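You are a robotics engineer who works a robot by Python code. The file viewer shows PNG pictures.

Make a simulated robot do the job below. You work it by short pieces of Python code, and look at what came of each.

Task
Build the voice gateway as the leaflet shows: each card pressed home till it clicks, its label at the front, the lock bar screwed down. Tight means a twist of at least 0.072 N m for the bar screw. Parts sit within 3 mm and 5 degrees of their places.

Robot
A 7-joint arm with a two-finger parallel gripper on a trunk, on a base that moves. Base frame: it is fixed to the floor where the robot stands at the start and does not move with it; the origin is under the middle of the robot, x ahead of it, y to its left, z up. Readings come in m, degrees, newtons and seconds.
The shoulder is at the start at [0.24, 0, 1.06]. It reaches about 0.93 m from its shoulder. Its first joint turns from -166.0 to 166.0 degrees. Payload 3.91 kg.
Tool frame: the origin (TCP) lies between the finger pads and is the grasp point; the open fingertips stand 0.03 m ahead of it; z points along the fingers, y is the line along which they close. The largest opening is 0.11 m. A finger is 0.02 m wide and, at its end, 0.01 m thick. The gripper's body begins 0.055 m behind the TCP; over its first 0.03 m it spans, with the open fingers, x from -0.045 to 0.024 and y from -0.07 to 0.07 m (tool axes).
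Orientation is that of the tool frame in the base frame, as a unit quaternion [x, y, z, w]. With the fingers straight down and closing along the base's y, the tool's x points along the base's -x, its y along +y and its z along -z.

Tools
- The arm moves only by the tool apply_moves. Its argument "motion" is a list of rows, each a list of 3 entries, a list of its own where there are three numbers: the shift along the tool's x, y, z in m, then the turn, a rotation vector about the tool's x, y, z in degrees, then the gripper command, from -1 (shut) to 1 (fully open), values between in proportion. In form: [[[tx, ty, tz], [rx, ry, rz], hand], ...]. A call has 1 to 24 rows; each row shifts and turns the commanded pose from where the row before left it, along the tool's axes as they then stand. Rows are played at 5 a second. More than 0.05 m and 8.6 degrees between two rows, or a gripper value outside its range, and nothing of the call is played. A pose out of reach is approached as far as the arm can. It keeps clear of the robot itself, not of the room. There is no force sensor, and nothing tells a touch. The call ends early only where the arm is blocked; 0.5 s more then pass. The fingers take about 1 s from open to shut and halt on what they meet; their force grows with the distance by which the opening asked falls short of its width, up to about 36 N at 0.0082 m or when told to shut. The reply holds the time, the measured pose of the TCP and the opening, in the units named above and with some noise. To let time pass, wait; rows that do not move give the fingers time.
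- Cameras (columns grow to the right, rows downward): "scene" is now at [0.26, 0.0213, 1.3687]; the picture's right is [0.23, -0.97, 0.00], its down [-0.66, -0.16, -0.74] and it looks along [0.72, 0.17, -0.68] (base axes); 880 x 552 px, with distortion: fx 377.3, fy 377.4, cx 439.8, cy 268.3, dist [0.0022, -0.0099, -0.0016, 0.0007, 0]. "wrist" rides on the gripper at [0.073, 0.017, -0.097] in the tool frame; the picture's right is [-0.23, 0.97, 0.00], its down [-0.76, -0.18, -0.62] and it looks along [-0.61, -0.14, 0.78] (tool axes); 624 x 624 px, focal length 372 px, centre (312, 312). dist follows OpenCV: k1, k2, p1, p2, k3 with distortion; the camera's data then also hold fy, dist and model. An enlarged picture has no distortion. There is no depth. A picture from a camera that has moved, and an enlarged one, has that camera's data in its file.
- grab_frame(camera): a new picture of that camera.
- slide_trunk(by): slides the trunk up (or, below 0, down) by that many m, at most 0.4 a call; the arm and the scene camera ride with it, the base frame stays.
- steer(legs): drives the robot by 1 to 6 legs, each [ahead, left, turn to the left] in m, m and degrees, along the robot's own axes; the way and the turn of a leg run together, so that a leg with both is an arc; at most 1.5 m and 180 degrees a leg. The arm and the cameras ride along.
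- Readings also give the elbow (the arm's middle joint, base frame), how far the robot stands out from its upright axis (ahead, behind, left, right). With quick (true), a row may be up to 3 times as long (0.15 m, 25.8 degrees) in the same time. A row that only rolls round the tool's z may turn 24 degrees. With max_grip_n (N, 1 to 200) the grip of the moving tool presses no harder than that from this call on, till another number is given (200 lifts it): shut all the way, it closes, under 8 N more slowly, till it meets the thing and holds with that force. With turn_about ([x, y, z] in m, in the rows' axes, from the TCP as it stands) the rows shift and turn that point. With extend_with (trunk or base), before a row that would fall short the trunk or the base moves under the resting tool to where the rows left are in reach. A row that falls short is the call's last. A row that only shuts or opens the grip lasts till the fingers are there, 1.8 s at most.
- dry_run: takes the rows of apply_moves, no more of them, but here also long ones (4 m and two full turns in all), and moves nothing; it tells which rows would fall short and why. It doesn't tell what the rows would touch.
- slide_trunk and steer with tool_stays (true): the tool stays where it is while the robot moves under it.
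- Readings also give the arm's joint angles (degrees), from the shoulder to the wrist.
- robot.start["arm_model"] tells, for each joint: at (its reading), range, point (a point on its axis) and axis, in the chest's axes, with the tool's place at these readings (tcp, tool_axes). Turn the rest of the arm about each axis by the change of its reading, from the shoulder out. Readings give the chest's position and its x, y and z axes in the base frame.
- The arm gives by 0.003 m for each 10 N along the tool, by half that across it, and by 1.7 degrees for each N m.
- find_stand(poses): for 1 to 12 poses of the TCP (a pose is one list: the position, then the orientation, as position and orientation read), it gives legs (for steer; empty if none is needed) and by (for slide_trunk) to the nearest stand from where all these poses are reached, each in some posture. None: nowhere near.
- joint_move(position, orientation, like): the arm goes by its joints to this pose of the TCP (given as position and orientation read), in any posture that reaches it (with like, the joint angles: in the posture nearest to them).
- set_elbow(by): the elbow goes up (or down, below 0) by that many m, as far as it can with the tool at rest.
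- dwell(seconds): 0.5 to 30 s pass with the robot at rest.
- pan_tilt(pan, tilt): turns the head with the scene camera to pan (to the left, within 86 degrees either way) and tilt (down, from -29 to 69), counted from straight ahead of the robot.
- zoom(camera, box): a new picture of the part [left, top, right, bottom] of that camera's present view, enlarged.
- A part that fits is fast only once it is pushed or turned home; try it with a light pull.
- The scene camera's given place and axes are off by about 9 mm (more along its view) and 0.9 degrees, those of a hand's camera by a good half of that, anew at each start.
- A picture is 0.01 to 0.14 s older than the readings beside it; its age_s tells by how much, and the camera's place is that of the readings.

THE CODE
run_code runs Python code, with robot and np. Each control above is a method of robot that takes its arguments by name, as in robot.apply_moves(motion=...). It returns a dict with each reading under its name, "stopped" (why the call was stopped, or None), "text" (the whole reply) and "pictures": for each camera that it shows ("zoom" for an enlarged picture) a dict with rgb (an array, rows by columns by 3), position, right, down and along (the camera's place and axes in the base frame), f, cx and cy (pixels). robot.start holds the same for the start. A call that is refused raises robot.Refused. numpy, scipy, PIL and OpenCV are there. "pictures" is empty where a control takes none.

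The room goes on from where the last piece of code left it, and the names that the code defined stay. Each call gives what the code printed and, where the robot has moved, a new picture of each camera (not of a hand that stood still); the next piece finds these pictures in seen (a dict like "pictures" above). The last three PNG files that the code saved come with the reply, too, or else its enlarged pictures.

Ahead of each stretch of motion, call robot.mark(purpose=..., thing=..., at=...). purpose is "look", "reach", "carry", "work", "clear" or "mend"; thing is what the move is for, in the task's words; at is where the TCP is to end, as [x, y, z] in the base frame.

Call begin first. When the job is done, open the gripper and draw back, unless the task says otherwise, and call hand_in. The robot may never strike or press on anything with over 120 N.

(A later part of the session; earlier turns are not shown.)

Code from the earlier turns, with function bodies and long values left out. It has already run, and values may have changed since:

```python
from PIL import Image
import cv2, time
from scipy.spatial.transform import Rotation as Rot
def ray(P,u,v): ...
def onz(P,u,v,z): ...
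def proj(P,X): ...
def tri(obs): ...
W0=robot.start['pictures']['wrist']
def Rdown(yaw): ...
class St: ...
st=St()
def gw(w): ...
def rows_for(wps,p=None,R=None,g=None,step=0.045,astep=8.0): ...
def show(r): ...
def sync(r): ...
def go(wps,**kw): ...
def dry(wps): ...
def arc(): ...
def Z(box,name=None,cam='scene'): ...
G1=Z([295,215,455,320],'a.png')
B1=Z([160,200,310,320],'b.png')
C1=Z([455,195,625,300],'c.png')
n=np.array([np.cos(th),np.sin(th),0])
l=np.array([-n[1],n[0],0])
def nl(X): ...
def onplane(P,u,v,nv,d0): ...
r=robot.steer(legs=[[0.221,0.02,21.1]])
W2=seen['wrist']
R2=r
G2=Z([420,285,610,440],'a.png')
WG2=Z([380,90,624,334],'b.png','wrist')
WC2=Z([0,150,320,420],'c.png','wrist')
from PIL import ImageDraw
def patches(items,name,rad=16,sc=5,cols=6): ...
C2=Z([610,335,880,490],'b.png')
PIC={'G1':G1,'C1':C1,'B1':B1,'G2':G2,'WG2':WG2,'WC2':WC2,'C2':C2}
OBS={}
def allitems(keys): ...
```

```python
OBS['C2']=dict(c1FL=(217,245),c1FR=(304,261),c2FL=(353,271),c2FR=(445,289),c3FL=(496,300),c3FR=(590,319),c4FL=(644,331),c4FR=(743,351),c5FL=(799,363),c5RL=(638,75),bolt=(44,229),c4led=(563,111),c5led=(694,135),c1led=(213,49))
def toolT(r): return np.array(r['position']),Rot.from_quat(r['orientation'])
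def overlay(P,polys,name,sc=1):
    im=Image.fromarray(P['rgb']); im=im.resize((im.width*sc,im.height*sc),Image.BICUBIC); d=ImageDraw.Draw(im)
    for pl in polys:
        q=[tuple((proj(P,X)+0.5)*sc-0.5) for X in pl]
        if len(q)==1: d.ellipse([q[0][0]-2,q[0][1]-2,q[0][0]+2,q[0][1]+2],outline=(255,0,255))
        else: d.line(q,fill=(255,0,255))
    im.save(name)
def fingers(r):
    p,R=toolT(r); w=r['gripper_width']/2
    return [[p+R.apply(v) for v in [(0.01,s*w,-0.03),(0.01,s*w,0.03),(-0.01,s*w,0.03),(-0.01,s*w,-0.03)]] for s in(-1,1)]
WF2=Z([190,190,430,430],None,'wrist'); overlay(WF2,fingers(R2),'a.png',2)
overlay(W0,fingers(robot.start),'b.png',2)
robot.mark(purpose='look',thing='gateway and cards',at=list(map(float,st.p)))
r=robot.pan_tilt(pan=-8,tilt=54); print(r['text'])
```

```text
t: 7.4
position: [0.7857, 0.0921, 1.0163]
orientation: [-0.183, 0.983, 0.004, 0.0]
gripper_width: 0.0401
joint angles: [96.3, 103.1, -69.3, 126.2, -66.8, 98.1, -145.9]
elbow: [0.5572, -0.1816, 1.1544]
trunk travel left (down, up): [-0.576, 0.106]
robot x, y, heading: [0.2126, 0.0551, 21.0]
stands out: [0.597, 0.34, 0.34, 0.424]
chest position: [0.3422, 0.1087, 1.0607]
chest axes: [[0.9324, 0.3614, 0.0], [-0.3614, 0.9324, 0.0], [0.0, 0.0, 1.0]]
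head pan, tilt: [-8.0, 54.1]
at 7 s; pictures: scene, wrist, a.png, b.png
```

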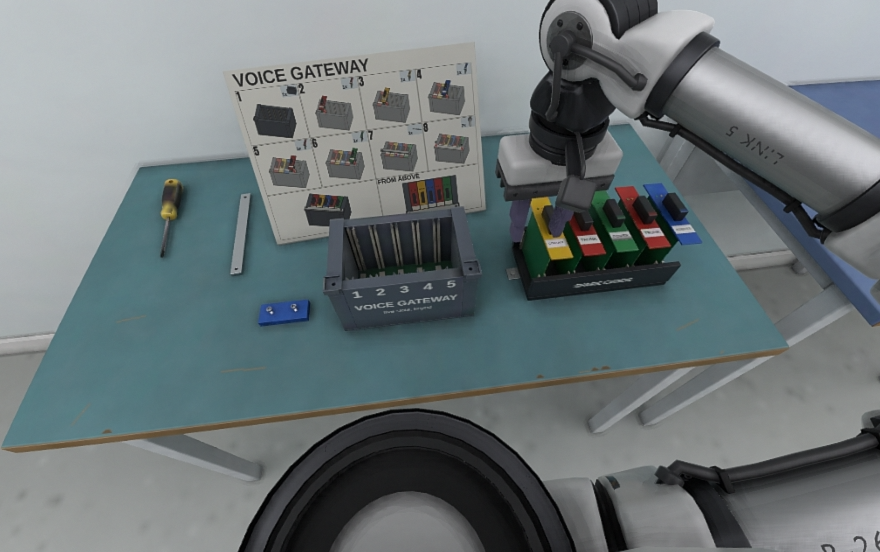

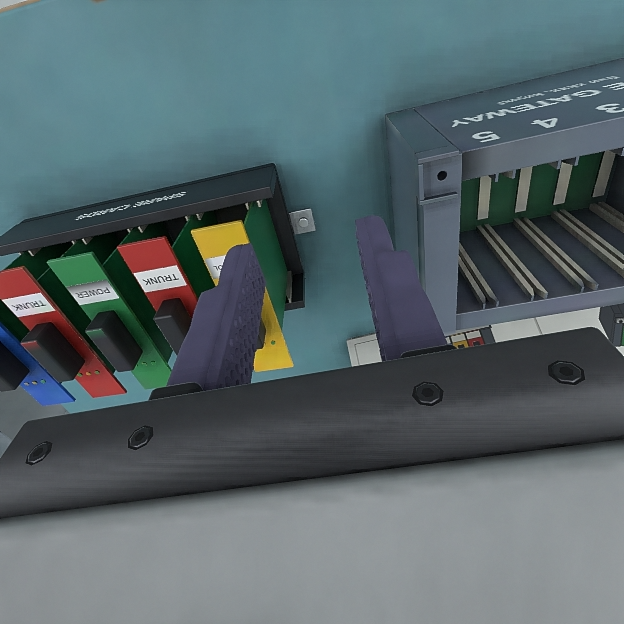

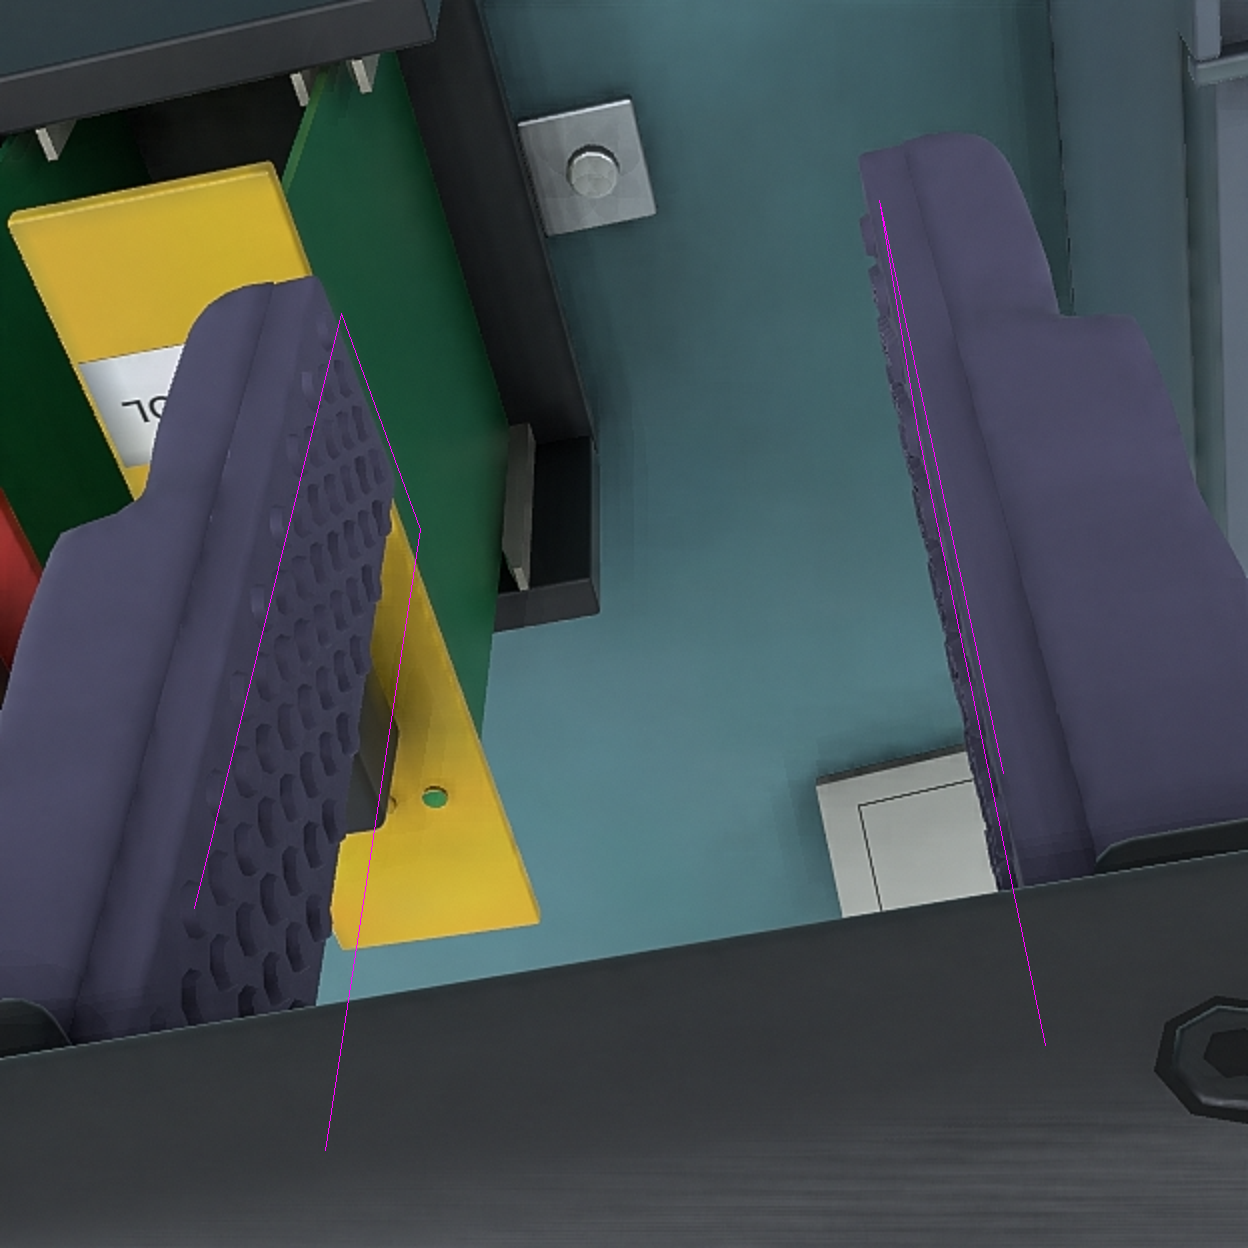

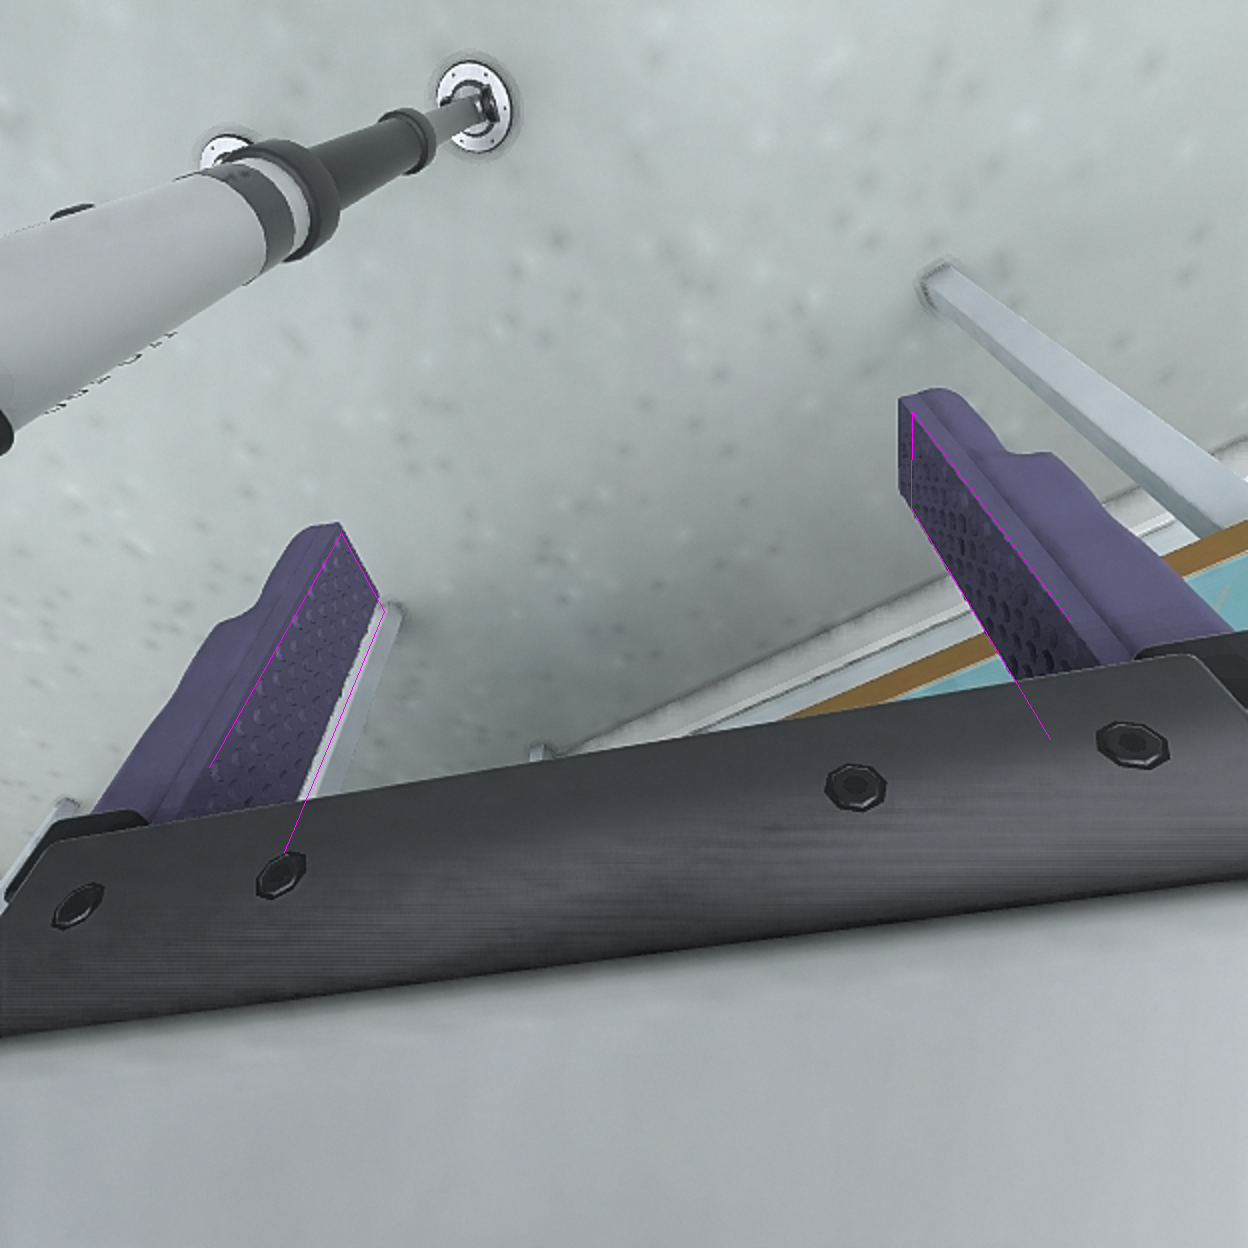

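```python
S3=seen['scene'];W3=seen['wrist'];R3=r
G3=Z([315,200,495,335]); C3=Z([495,170,715,307])
PIC.update(G3=G3,C3=C3,WF2=WF2,W0=W0)
# small corrections from the patches
OBS['G1'].update(gRR=(701,14),gRLi=(210,55),gRRi=(647,18.5)); OBS['G2'].update(gRL=(216.5,30.5),gRR=(694.5,112),gRLi=(262,38),gRRi=(642,104.5),hL=(174,255.5),hR=(675.3,359.3),bolt=(824,412))
OBS['C1'].update(c2FL=(310,278.5),c2FR=(396,271.5),c3FL=(443,266),c3FR=(528.5,260),c4FL=(574,254),c4RL=(460.5,57),c4RR=(534.5,53),c5RL=(575.5,47.5),bolt=(66,415),c4led=(504.3,95),c5led=(623,85),c1led=(141,125.8),c1FL=(175,291),c1FR=(262,285))
OBS['WC2'].update(c1FL=(471,190),c2FL=(320,221),c2FR=(229.5,240),c3FL=(179,251.5),c3FR=(92.5,269),c4FL=(45,280),c4RL=(247,523),c5RL=(146,539),c4led=(190,483.3),c5led=(83.7,501.2),c1led=(533.2,426),bolt=(592.5,191.8))
STN={'G1':'s1','C1':'s1','B1':'s1','G2':'s2','C2':'s2','WG2':'w2','WC2':'w2','WF2':'w2','G3':'s3','C3':'s3'}
CAMPT=np.array([0.073,0.017,-0.097])
def axes(P): return np.array([P['right'],P['down'],P['along']],float).T
def ortho(M):
    U,_,V=np.linalg.svd(M); return U@V
# nominal wrist camera in the tool frame, averaged from the readings
Ts=[]
for rr,P in ((robot.start,W0),(R2,W2),(R3,W3)):
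    p,R=toolT(rr); Ts.append((R.inv().apply(P['position']-p),R.inv().as_matrix()@axes(P))); print(Ts[-1][0],Ts[-1][1].T.ravel())
WCp=np.mean([t[0] for t in Ts],0); WCR=ortho(np.mean([t[1] for t in Ts],0))
FING=[(WF2,0.0401,-1,1,158.3,138.3),(WF2,0.0401,-1,-1,196.3,244.8),(WF2,0.0401,1,1,429.8,77.3),(W0,0.11,-1,1,168.8,261.3),(W0,0.11,-1,-1,189.8,299.8),(W0,0.11,1,1,449.3,199.3),(W0,0.11,1,-1,449.3,245.3)]
from scipy.optimize import least_squares
CAL={'s':np.zeros(6),'w':np.zeros(6)}; NUI={}; PTS={}
def corr(P,c,nu=None):
    A=ortho(axes(P)); pos=np.array(P['position'])+A@c[:3]; A=A@Rot.from_rotvec(c[3:]).as_matrix()
    if nu is not None: pos=pos+nu[:3]; A=Rot.from_rotvec(nu[3:]).as_matrix()@A
    Q=dict(P); Q.update(position=pos,right=A[:,0],down=A[:,1],along=A[:,2]); return Q
def intool(P): 
    Q=dict(P); Q.update(position=WCp,right=WCR[:,0],down=WCR[:,1],along=WCR[:,2]); return Q
def cp(k): return corr(PIC[k],CAL[STN[k][0]],NUI.get(STN[k]))
def cs(P): return corr(P,CAL['s'])
def cw(P): return corr(P,CAL['w'])
SAMEZ=[]
def BA(verbose=True):
    names=sorted({n_ for k in OBS for n_ in OBS[k] if len({STN[j] for j in OBS if n_ in OBS[j]})>=2})
    stn=sorted({STN[k] for k in OBS})
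    X0=[PTS[n_] if n_ in PTS else tri([(cp(k),*OBS[k][n_]) for k in OBS if n_ in OBS[k]])[0] for n_ in names]
    x0=np.r_[CAL['s'],CAL['w'],0,0,0,np.concatenate([NUI.get(s,np.zeros(6)) for s in stn]),np.ravel(X0)]
    o=15+6*len(stn); idx={n_:i for i,n_ in enumerate(names)}
    def res(x,lab=None):
        c={'s':x[:6],'w':x[6:12]}; f=x[12:15]; out=[x[:3]/0.006,x[3:6]/np.radians(0.6),x[6:9]/0.0035,x[9:12]/np.radians(0.35),f/0.0005]
        nu={s:x[15+6*i:21+6*i] for i,s in enumerate(stn)}; X=x[o:].reshape(-1,3)
        for s in stn: out+= [nu[s][:3]/(0.0012 if s=='s1' else 0.0004),nu[s][3:]/np.radians(0.1 if s=='s1' else 0.06)]
        for k in OBS:
            Q=corr(PIC[k],c[STN[k][0]],nu[STN[k]])
            for n_,uv in OBS[k].items():
                if n_ in idx:
                    e=proj(Q,X[idx[n_]])-uv; out.append(e/1.0)
                    if lab is not None: lab.append((k,n_,e))
        for P,w,s,sx,u,v in FING:
            e=proj(corr(intool(P),c['w']),[sx*(0.01+f[0]),s*(w/2+f[1]),0.03+f[2]])-[u,v]; out.append(e/1.0)
            if lab is not None: lab.append(('fing',(w,s,sx),e))
        for grp in SAMEZ:
            z=np.array([X[idx[g],2] for g in grp if g in idx]); out.append((z-z.mean())/0.0003)
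        return np.concatenate(out)
    s=least_squares(res,x0,x_scale=1e-3,loss='soft_l1',f_scale=1.5,max_nfev=30); x=s.x
    CAL['s']=x[:6];CAL['w']=x[6:12]
    for i,k in enumerate(stn): NUI[k]=x[15+6*i:21+6*i]
    for n_ in names: PTS[n_]=x[o+3*idx[n_]:o+3*idx[n_]+3]
    lab=[];res(x,lab); E=np.array([e for _,_,e in lab]); C=np.linalg.inv(s.J.T@s.J) if hasattr(s,'J') else np.linalg.inv(s.jac.T@s.jac); sd=np.sqrt(np.diag(C))
    print('rms',np.sqrt((E**2).mean()),'big',[(k,n_,np.round(e,1)) for k,n_,e in lab if np.abs(e).max()>2])
    for k,i in(('s',0),('w',6)): print(k,np.round(CAL[k][:3]*1000,1),np.round(np.degrees(CAL[k][3:]),2),'sd',np.round(sd[i:i+3]*1000,1),np.round(np.degrees(sd[i+3:i+6]),2))
    print('finger',x[12:15]*1000)
    if verbose:
        for n_ in names: print(n_,nl(PTS[n_]),np.round(sd[o+3*idx[n_]:o+3*idx[n_]+3]*1000,1))
SAMEZ=[['hL','hR'],['gRL','gRR','gRLi','gRRi'],['c1FL','c1FR','c1RL','c2FL','c2FR','c3FL','c3FR','c4FL','c4RL','c4RR','c5RL']]
BA()
Image.fromarray(G3['rgb']).save('a.png');Image.fromarray(C3['rgb']).save('b.png')
it=[(k+n_,PIC[k],*np.round(proj(cp(k),PTS[n_]))) for k,ns in (('G3',['hL','hR','gRL','gRR','gRLi','gRRi']),('C3',['c1FL','c1FR','c2FL','c2FR','c3FL','c3FR','c4FL','c4RL','c4RR','c5RL','bolt','c4led','c5led','c3led'])) for n_ in ns]
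print([(a,c,d) for a,b,c,d in it]); patches(it,'c.png',cols=7,rad=14)
```

```text
[ 0.0729  0.0173 -0.0966] [-0.2276  0.9737  0.0003 -0.7618 -0.1779 -0.6228 -0.6064 -0.142   0.7824]
[ 0.0736  0.0174 -0.0968] [-0.2276  0.9737  0.0023 -0.7628 -0.1769 -0.622  -0.6053 -0.1434  0.7829]
[ 0.0735  0.0175 -0.0968] [-0.2274  0.9738  0.004  -0.7628 -0.1757 -0.6224 -0.6054 -0.1446  0.7827]
rms 1.4845918909854876 big [('C1', 'c1led', array([ 0.6, -2.5])), ('WC2', 'c1led', array([-1.3, -2. ])), ('C2', 'c1FL', array([ 0.2, -2.5])), ('C2', 'c1led', array([-15.6,  -0.4]))]
s [ 6.4 -0.8  6.9] [-0.17 -0.39  0.88] sd [1.9 2.  2.2] [0.2  0.19 0.16]
w [ 0.4  2.4 -3.9] [-0.41  0.4   0.53] sd [0.6 0.7 1. ] [0.24 0.21 0.15]
finger [-0.0028  0.7995  0.0561]
bolt [ 0.8461 -0.2169  0.7847] [1.8 0.9 2.5]
c1FL [ 0.7798 -0.2397  0.9066] [1.1 0.6 1.7]
c1FR [ 0.7789 -0.2717  0.9065] [1.1 0.7 1.7]
c1RL [ 0.9116 -0.242   0.9066] [1.8 0.8 1.7]
c1led [ 0.8748 -0.2483  0.9132] [3.4 0.8 3.6]
c2FL [ 0.7788 -0.2898  0.9067] [1.1 0.7 1.7]
c2FR [ 0.7783 -0.3219  0.9066] [1.2 0.8 1.7]
c3FL [ 0.7781 -0.3398  0.9067] [1.2 0.9 1.7]
c3FR [ 0.7773 -0.3718  0.9065] [1.3 1.  1.7]
c3led [ 0.8787 -0.3499  0.9079] [2.4 1.  2.1]
c4FL [ 0.7771 -0.3896  0.9067] [1.3 1.1 1.7]
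c4RL [ 0.9084 -0.3921  0.9066] [2.1 1.1 1.7]
c4RR [ 0.9069 -0.4234  0.9065] [2.2 1.2 1.7]
c4led [ 0.8773 -0.3995  0.9083] [2.2 1.2 2. ]
c5RL [ 0.9074 -0.4419  0.9067] [2.2 1.3 1.7]
c5led [ 0.8759 -0.4489  0.9087] [2.2 1.4 2. ]
gRL [0.9107 0.0834 0.9064] [2.  2.1 2.2]
gRLi [0.9099 0.0614 0.9063] [2.  2.  2.2]
gRR [ 0.9066 -0.1332  0.9063] [2.1 1.  2.1]
gRRi [ 0.9065 -0.1111  0.9063] [2.1 1.1 2.2]
hL [0.7838 0.0744 0.9072] [1.2 1.6 1.7]
hR [ 0.7801 -0.12    0.9072] [0.9 0.8 1.6]
[('G3hL', np.float64(150.0), np.float64(342.0)), ('G3hR', np.float64(706.0), np.float64(280.0)), ('G3gRL', np.float64(134.0), np.float64(80.0)), ('G3gRR', np.float64(678.0), np.float64(25.0)), ('G3gRLi', np.float64(190.0), np.float64(75.0)), ('G3gRRi', np.float64(624.0), np.float64(31.0)), ('C3c1FL', np.float64(224.0), np.float64(356.0)), ('C3c1FR', np.float64(310.0), np.float64(347.0)), ('C3c2FL', np.float64(357.0), np.float64(341.0)), ('C3c2FR', np.float64(442.0), np.float64(332.0)), ('C3c3FL', np.float64(488.0), np.float64(326.0)), ('C3c3FR', np.float64(572.0), np.float64(317.0)), ('C3c4FL', np.float64(618.0), np.float64(312.0)), ('C3c4RL', np.float64(478.0), np.float64(71.0)), ('C3c4RR', np.float64(550.0), np.float64(66.0)), ('C3c5RL', np.float64(592.0), np.float64(60.0)), ('C3bolt', np.float64(70.0), np.float64(409.0)), ('C3c4led', np.float64(528.0), np.float64(117.0)), ('C3c5led', np.float64(645.0), np.float64(106.0)), ('C3c3led', np.float64(410.0), np.float64(130.0))]
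at 7 s; pictures: a.png, b.png, c.png
```

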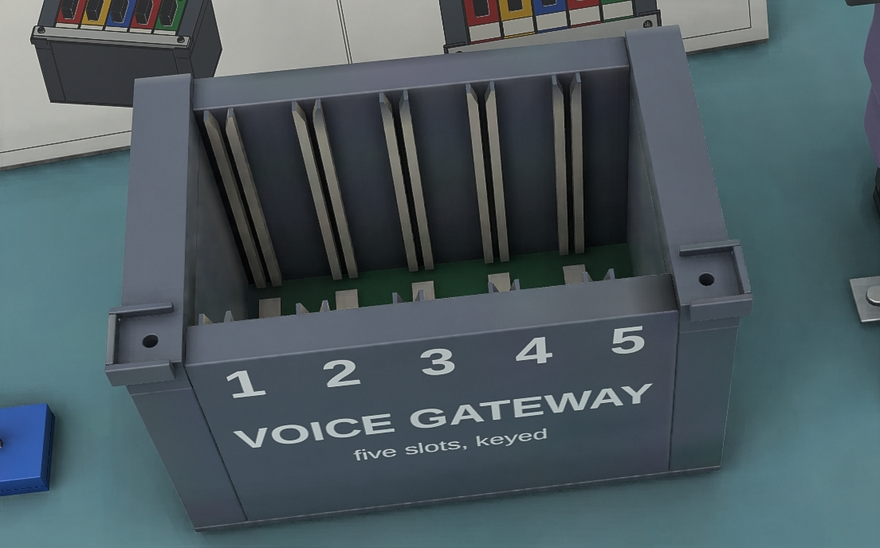

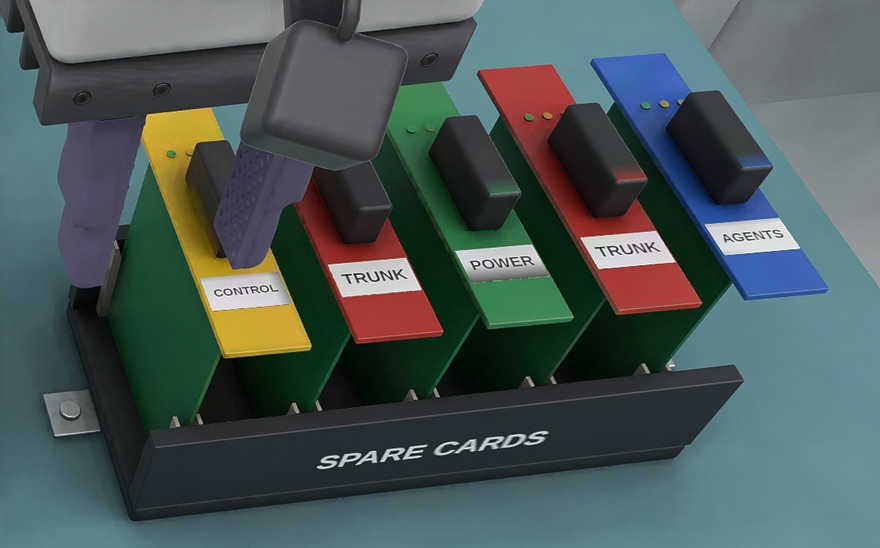

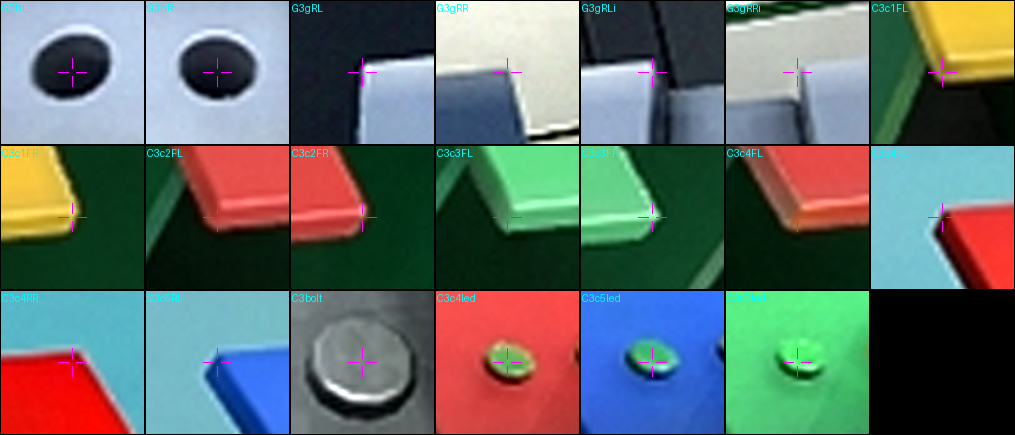

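```python
del OBS['C2']['c1led']
OBS['G3']=dict(hL=(149.8,341),hR=(706,279),gRL=(134,78.5),gRR=(678.5,24.5),gRLi=(190.5,73),gRRi=(624.5,30))
OBS['C3']=dict(c1FL=(224,354.5),c1FR=(310,346),c2FL=(357,339.5),c2FR=(442,330.5),c3FL=(488,325),c3FR=(572.5,316),c4FL=(618,310.5),c4RL=(478,70),c4RR=(551.5,64.5),c5RL=(591.5,59),bolt=(69.5,408.3),c4led=(528.4,116.7),c5led=(644.8,105),c3led=(410.8,129))
OBS['C2'].update(c1FL=(217,243))
BA(False)
d=PTS['hL']-PTS['hR']; print(np.degrees(np.arctan2(-d[0],d[1]))); d=PTS['c1FL']-PTS['c4FL']; print(np.degrees(np.arctan2(-d[0],d[1])))
YAW=19.95; th=np.radians(YAW); n=np.array([np.cos(th),np.sin(th),0]); l=np.array([-n[1],n[0],0]); ez=np.array([0,0,1.])
def B(a,b,z): return a*n+b*l+z*ez
for k in PTS: print(k,nl(PTS[k]))
c2=(PTS['c2FL']+PTS['c2FR'])/2+0.0655*n
tgt=B(nl(c2)[0],nl(c2)[1],0.985); print(nl(tgt))
dry([dict(p=tgt,R=Rdown(YAW))])
robot.mark(purpose='reach',thing='red TRUNK card',at=list(map(float,tgt-0.045*ez)))
r=go([dict(p=tgt,R=Rdown(YAW),g=gw(0.032),step=0.035)])
```

```text
rms 0.38932132601231934 big []
s [ 6.2 -0.1  7.2] [-0.13 -0.36  0.86] sd [1.5 1.5 1.7] [0.16 0.15 0.14]
w [ 0.3  2.3 -3.9] [-0.43  0.42  0.53] sd [0.5 0.6 1. ] [0.21 0.2  0.14]
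finger [-0.      0.7953  0.0562]
19.93730060827949
19.92103901776532
bolt [ 0.85   -0.2018  0.7845]
c1FL [ 0.7842 -0.2258  0.9063]
c1FR [ 0.7838 -0.2579  0.9062]
c1RL [ 0.9162 -0.2258  0.9063]
c1led [ 0.8862 -0.2344  0.9067]
c2FL [ 0.7841 -0.2759  0.9063]
c2FR [ 0.7841 -0.3081  0.9063]
c3FL [ 0.7842 -0.326   0.9064]
c3FR [ 0.7841 -0.3581  0.9062]
c3led [ 0.885  -0.3343  0.9075]
c4FL [ 0.7842 -0.3759  0.9064]
c4RL [ 0.9158 -0.376   0.9063]
c4RR [ 0.9147 -0.4076  0.9062]
c4led [ 0.8846 -0.384   0.908 ]
c5RL [ 0.9156 -0.4259  0.9064]
c5led [ 0.8841 -0.4335  0.9084]
gRL [0.9088 0.0995 0.9062]
gRLi [0.9086 0.0775 0.9062]
gRR [ 0.9086 -0.117   0.9062]
gRRi [ 0.9083 -0.095   0.9062]
hL [0.7821 0.0883 0.9071]
hR [ 0.7821 -0.106   0.9071]
[ 0.8496 -0.292   0.985 ]
every row is in reach
t 9.0 pos [0.8982, 0.0155, 0.985] err mm [-0.1  0.1  0. ] rot err [-0.15  0.21 -0.14] w 0.037 stop None
  joints [90.3, 99.7, -78.5, 104.4, -77.7, 98.6, -162.6] elbow [0.5945, -0.1725, 1.1288] base [0.2126, 0.0551, 21.0] chest z 1.0607
at 9 s; pictures: scene, wrist
```

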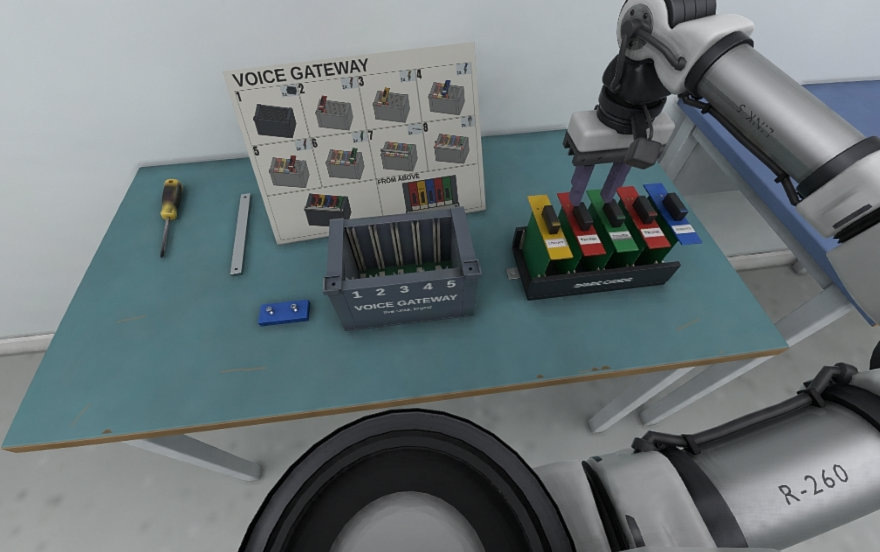

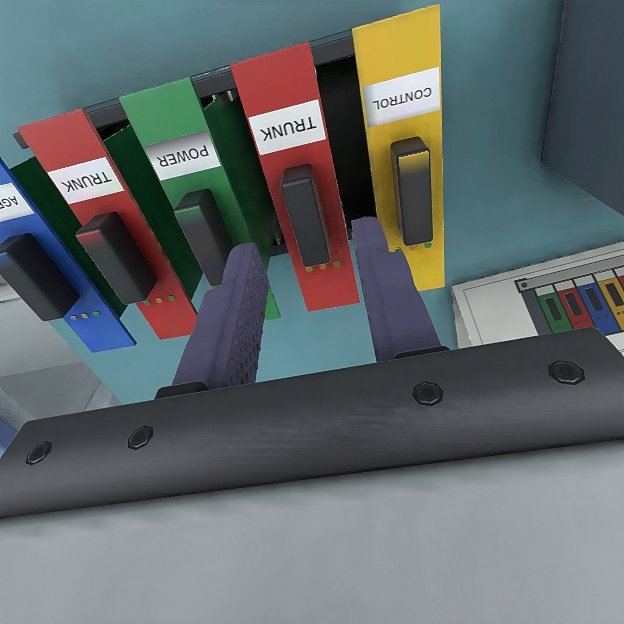

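```python
W4=seen['wrist'];R4=r
WC4=Z([100,0,460,360],None,'wrist'); WC4b=Z([0,80,300,380],None,'wrist'); C4=Z([510,160,710,285])
PIC.update(WC4=WC4,WC4b=WC4b,C4=C4); STN.update(WC4='w4',WC4b='w4',C4='s3')
def predict(k,ns,name,cols=7):
    it=[(n_,PIC[k],*[float(a) for a in np.round(proj(cp(k),PTS[n_]))]) for n_ in ns]
    print(k,{a:(c,d) for a,b,c,d in it}); return it
it=predict('WC4',['c1FL','c1FR','c1RL','c1led','c2FL','c2FR','c3FL','c3FR'],0)+predict('WC4b',['c4FL','c4led','c5RL','c5led','c4RR'],0)
patches(it,'a.png',cols=7,rad=14)
Image.fromarray(WC4['rgb']).save('b.png');Image.fromarray(C4['rgb']).save('c.png')
```

```text
WC4 {'c1FL': (586.0, -2.0), 'c1FR': (438.0, 39.0), 'c1RL': (595.0, 492.0), 'c1led': (566.0, 421.0), 'c2FL': (359.0, 64.0), 'c2FR': (224.0, 104.0), 'c3FL': (152.0, 126.0), 'c3FR': (29.0, 162.0)}
WC4b {'c4FL': (165.0, 51.0), 'c4led': (354.0, 447.0), 'c5RL': (279.0, 546.0), 'c5led': (197.0, 479.0), 'c4RR': (331.0, 533.0)}
at 9 s; pictures: a.png, b.png, c.png
```

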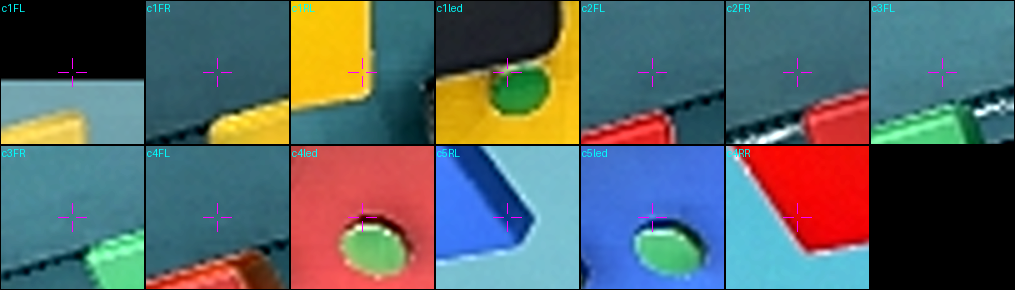

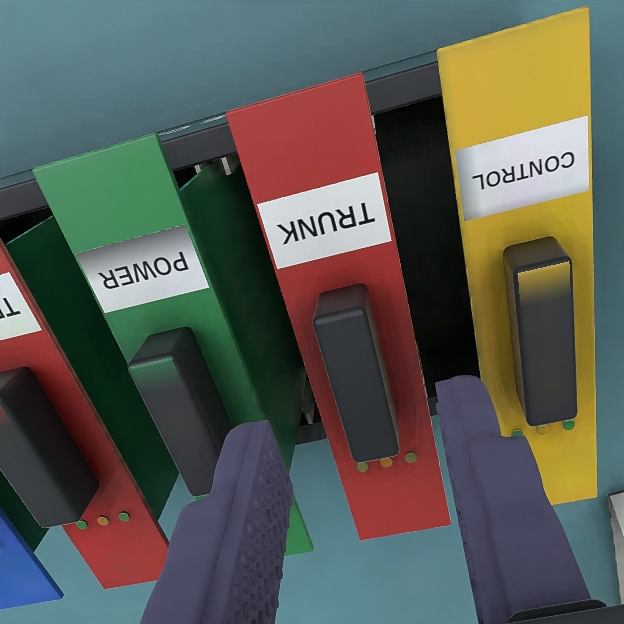

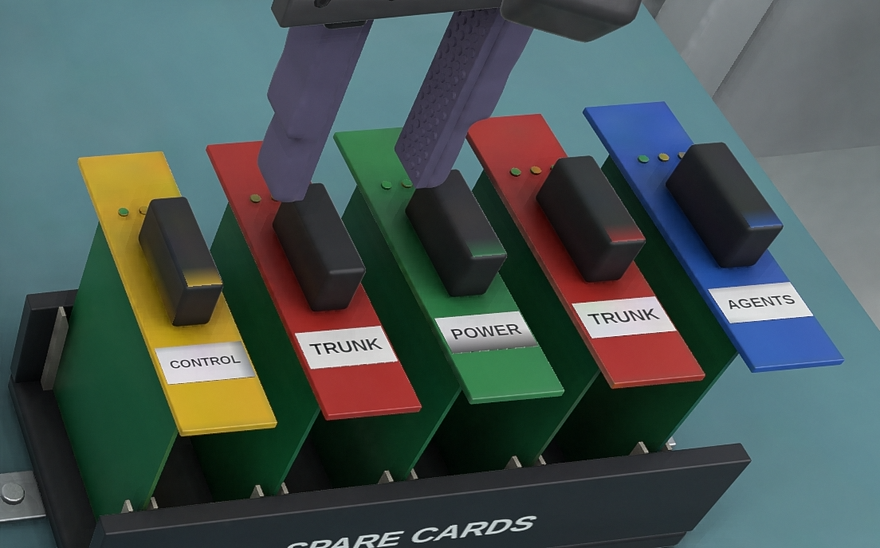

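```python
OBS['WC4']=dict(c1FL=(588,7),c1FR=(436.7,49),c1RL=(596.5,496.5),c1led=(568.5,424.8),c2FL=(362,73),c2FR=(225.7,113),c3FL=(155,134),c3FR=(32,169.5))
OBS['WC4b']=dict(c4FL=(169,60),c4led=(356.3,453.5),c5RL=(281.5,551.5),c5led=(200,485.3),c4RR=(333,540.3))
# rail tips (centre of the narrow top face of each rear rail)
it=[]
RT={'G2':[(267,74),(284,78),(341,88),(358,91),(415,100),(435,104),(491,114),(512,118),(569,129),(591,132)],
    'G3':[(207,113),(230,111),(294,104),(317,101),(381,95),(404,92),(469,86),(492,83),(556,78),(578,75)],
    'WG2':[None,None,None,None,(555,506),(519,512),(427,528),(391,534),(303,548),(268,554)]}
for k in RT:
    for i,uv in enumerate(RT[k]):
        if uv: it.append((k+' r%d'%i,PIC[k],*uv))
FT=[(None,),]
for nm,uv in dict(f9=(300,227),f8=(344,217),f7=(460,194),f6=(506,184)).items(): it.append(('WG2'+nm,WG2,*uv))
patches(it,'a.png',cols=10,rad=11)
BA()
```

```text
rms 0.40844018048661146 big []
s [6.1 0.3 6.7] [-0.05 -0.4   0.75] sd [1.4 1.4 1.5] [0.14 0.13 0.12]
w [ 0.3  2.2 -3.8] [-0.47  0.47  0.45] sd [0.4 0.6 1. ] [0.18 0.15 0.13]
finger [0.0124 0.7716 0.0443]
bolt [ 0.8513 -0.2018  0.7841] [1.4 0.6 2.1]
c1FL [ 0.7853 -0.2257  0.9062] [0.7 0.4 1.3]
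c1FR [ 0.785  -0.2582  0.9059] [0.7 0.4 1.3]
c1RL [ 0.9176 -0.2255  0.9062] [1.1 0.6 1.3]
c1led [ 0.8865 -0.234   0.9075] [1.  0.5 1.4]
c2FL [ 0.7853 -0.2759  0.9063] [0.7 0.5 1.3]
c2FR [ 0.7854 -0.3084  0.9061] [0.8 0.5 1.3]
c3FL [ 0.7854 -0.3262  0.9063] [0.8 0.5 1.3]
c3FR [ 0.7854 -0.3584  0.9061] [0.8 0.6 1.3]
c3led [ 0.8866 -0.3344  0.9075] [1.8 0.7 1.8]
c4FL [ 0.7854 -0.3761  0.9063] [0.8 0.6 1.3]
c4RL [ 0.9176 -0.3763  0.9062] [1.3 0.7 1.3]
c4RR [ 0.9169 -0.4082  0.9061] [1.4 0.7 1.3]
c4led [ 0.8863 -0.3842  0.908 ] [1.4 0.7 1.5]
c5RL [ 0.9176 -0.4264  0.9062] [1.4 0.8 1.3]
c5led [ 0.8859 -0.4339  0.9083] [1.4 0.9 1.5]
gRL [0.9094 0.1003 0.9062] [1.6 1.6 1.9]
gRLi [0.9092 0.0783 0.9061] [1.6 1.5 1.8]
gRR [ 0.9097 -0.1166  0.9061] [1.7 0.8 1.8]
gRRi [ 0.9093 -0.0946  0.9061] [1.6 0.8 1.8]
hL [0.7824 0.0889 0.9069] [1.  1.2 1.5]
hR [ 0.7828 -0.1058  0.9069] [0.8 0.6 1.4]
at 9 s; pictures: a.png
```

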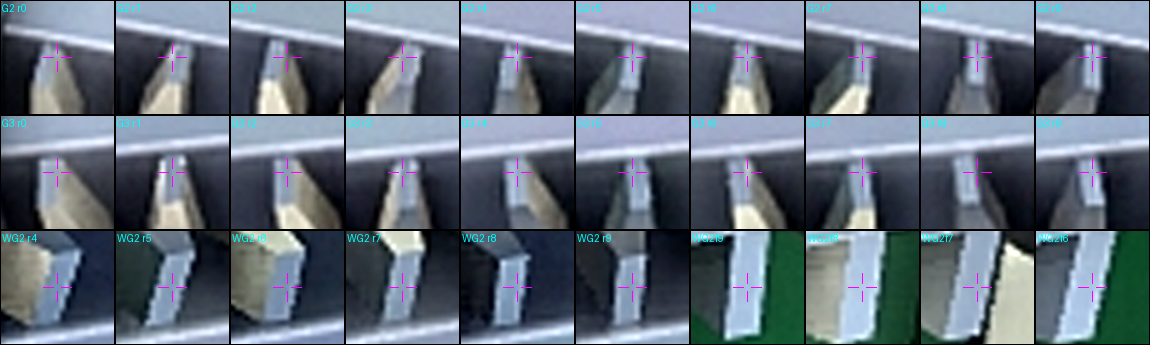

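```python
RT={'G2':[(264.4,79.6),(285,83),(337.8,92.6),(359.4,96),(413.2,106.2),(435.2,109.8),(490.6,119.6),(512.8,124.2),(569.2,135.2),(591,138.2)],
'G3':[(205.4,119.8),(230,117.2),(293.4,110.6),(318,108),(381.4,102),(405.2,99.4),(468.6,92.6),(492.4,90),(554.2,84.6),(578.6,81.6)],
'WG2':[None]*4+[(556.8,498.6),(520.8,505.4),(427.4,521),(392,527),(302.4,542),(268,547.6)]}
for k in RT:
    for i,uv in enumerate(RT[k]):
        if uv: OBS[k]['r%d'%i]=uv
SAMEZ.append(['r%d'%i for i in range(10)])
BA(False)
for k in ['hL','hR','gRLi','gRRi','c2FL','c2FR']+['r%d'%i for i in range(10)]: print(k,nl(PTS[k]))
zr=PTS['r8'][2]
for uv in [(299,236.8),(342.8,227.6),(457,204.2)]: print('front rail',nl(onz(cp('WG2'),*uv,zr)))
def box(n0,n1,l0,l1,z0,z1):
    q=[(n0,l0),(n1,l0),(n1,l1),(n0,l1),(n0,l0)]
    return [[B(a,b,z) for a,b in q] for z in (z0,z1)]+[[B(a,b,z0),B(a,b,z1)] for a,b in q[:4]]
def cardm(nc,lc,zt,pcb=0.012):
    return box(nc-0.066,nc+0.066,lc-0.016,lc+0.016,zt-0.002,zt)+box(nc-0.022,nc+0.022,lc-0.006,lc+0.006,zt,zt+0.022)+box(nc-0.056,nc+0.056,lc+pcb-0.0008,lc+pcb+0.0008,zt-0.102,zt-0.002)
pl=sum([cardm(0.8514,-0.242-0.05*i,0.9062) for i in (0,1,3)],[])
overlay(cp('C4'),pl,'a.png',2); overlay(cp('WC4'),pl,'b.png',2)
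```

```text
rms 0.3807754776051769 big []
s [ 6.1 -0.1  6.8] [-0.08 -0.4   0.76] sd [1.4 1.4 1.5] [0.14 0.13 0.12]
w [ 0.3  2.3 -3.8] [-0.45  0.47  0.46] sd [0.4 0.6 1. ] [0.18 0.14 0.12]
finger [0.0072 0.7709 0.0399]
hL [0.7825 0.0888 0.907 ]
hR [ 0.7828 -0.1058  0.907 ]
gRLi [0.9093 0.0782 0.906 ]
gRRi [ 0.9094 -0.0946  0.9061]
c2FL [ 0.7852 -0.2759  0.9063]
c2FR [ 0.7853 -0.3083  0.9062]
r0 [0.8868 0.0726 0.9029]
r1 [0.8869 0.0631 0.9029]
r2 [0.8869 0.0386 0.9029]
r3 [0.8871 0.0289 0.9029]
r4 [0.8868 0.0043 0.9029]
r5 [ 0.887  -0.0051  0.9029]
r6 [ 0.887  -0.0298  0.9029]
r7 [ 0.887  -0.0394  0.903 ]
r8 [ 0.8868 -0.0639  0.9029]
r9 [ 0.887  -0.0734  0.9029]
front rail [ 0.795  -0.0735  0.9029]
front rail [ 0.7949 -0.0639  0.9029]
front rail [ 0.7949 -0.0394  0.9029]
at 9 s; pictures: a.png, b.png
```

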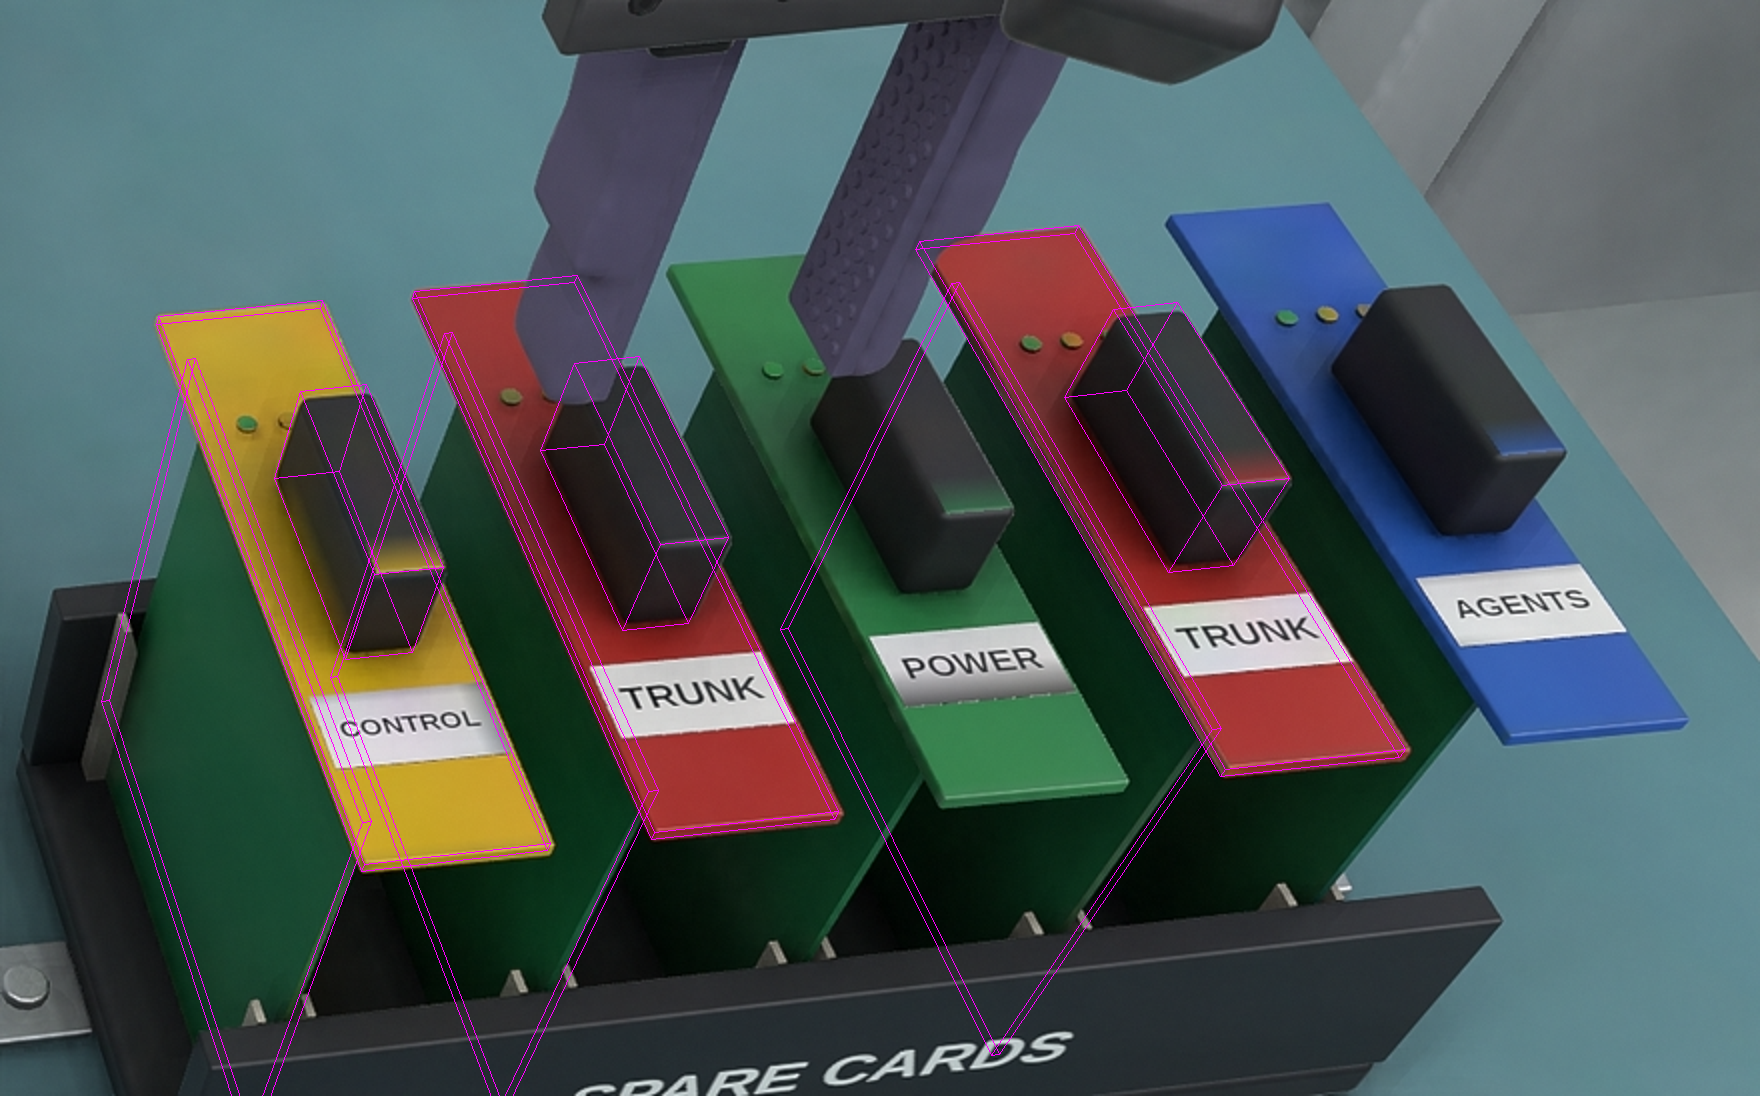

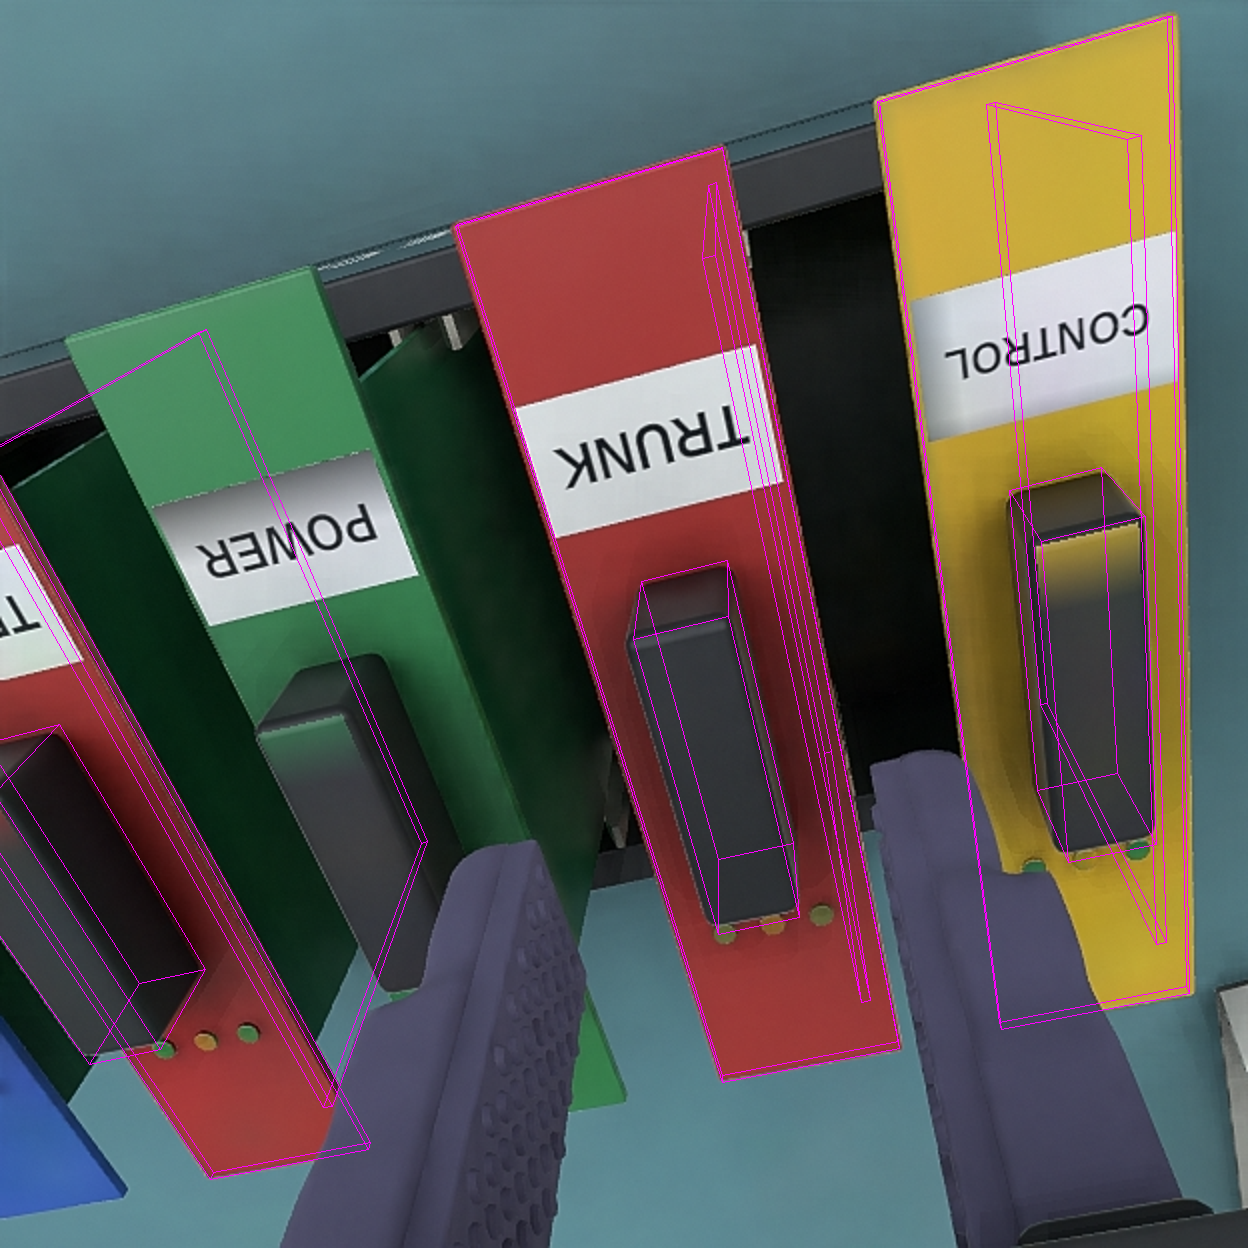

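```python
RD=Rdown(YAW); ZT=0.9062; NH=0.8513; ZG=ZT+0.032
HL={'yellow':-0.2420,'red1':-0.2921,'green':-0.3423,'red2':-0.3923,'blue':-0.4424}
g=robot.grab_frame(camera='wrist'); print({k:v for k,v in g.items() if k!='pictures'})
p=B(NH,HL['red1'],ZG)
robot.mark(purpose='reach',thing='red TRUNK card',at=list(map(float,p)))
r=go([dict(p=p+0.012*ez,g=gw(0.024),step=0.02),dict(p=p,step=0.006),dict(g=-1)])
Z([520,170,680,270],'a.png');Z([150,20,480,350],'b.png','wrist')
```

```text
{'stopped': None, 'text': 'taken', 'taken': ''}
t 10.9 pos [0.9, 0.0169, 0.9391] err mm [0.1 1.  0.9] rot err [ 0.32  0.17 -0.14] w 0.013 stop None
  joints [90.3, 96.2, -82.7, 105.9, -81.6, 95.3, -162.3] elbow [0.5968, -0.1745, 1.1035] base [0.2125, 0.0551, 21.0] chest z 1.0607
at 11 s; pictures: scene, wrist, a.png, b.png
```

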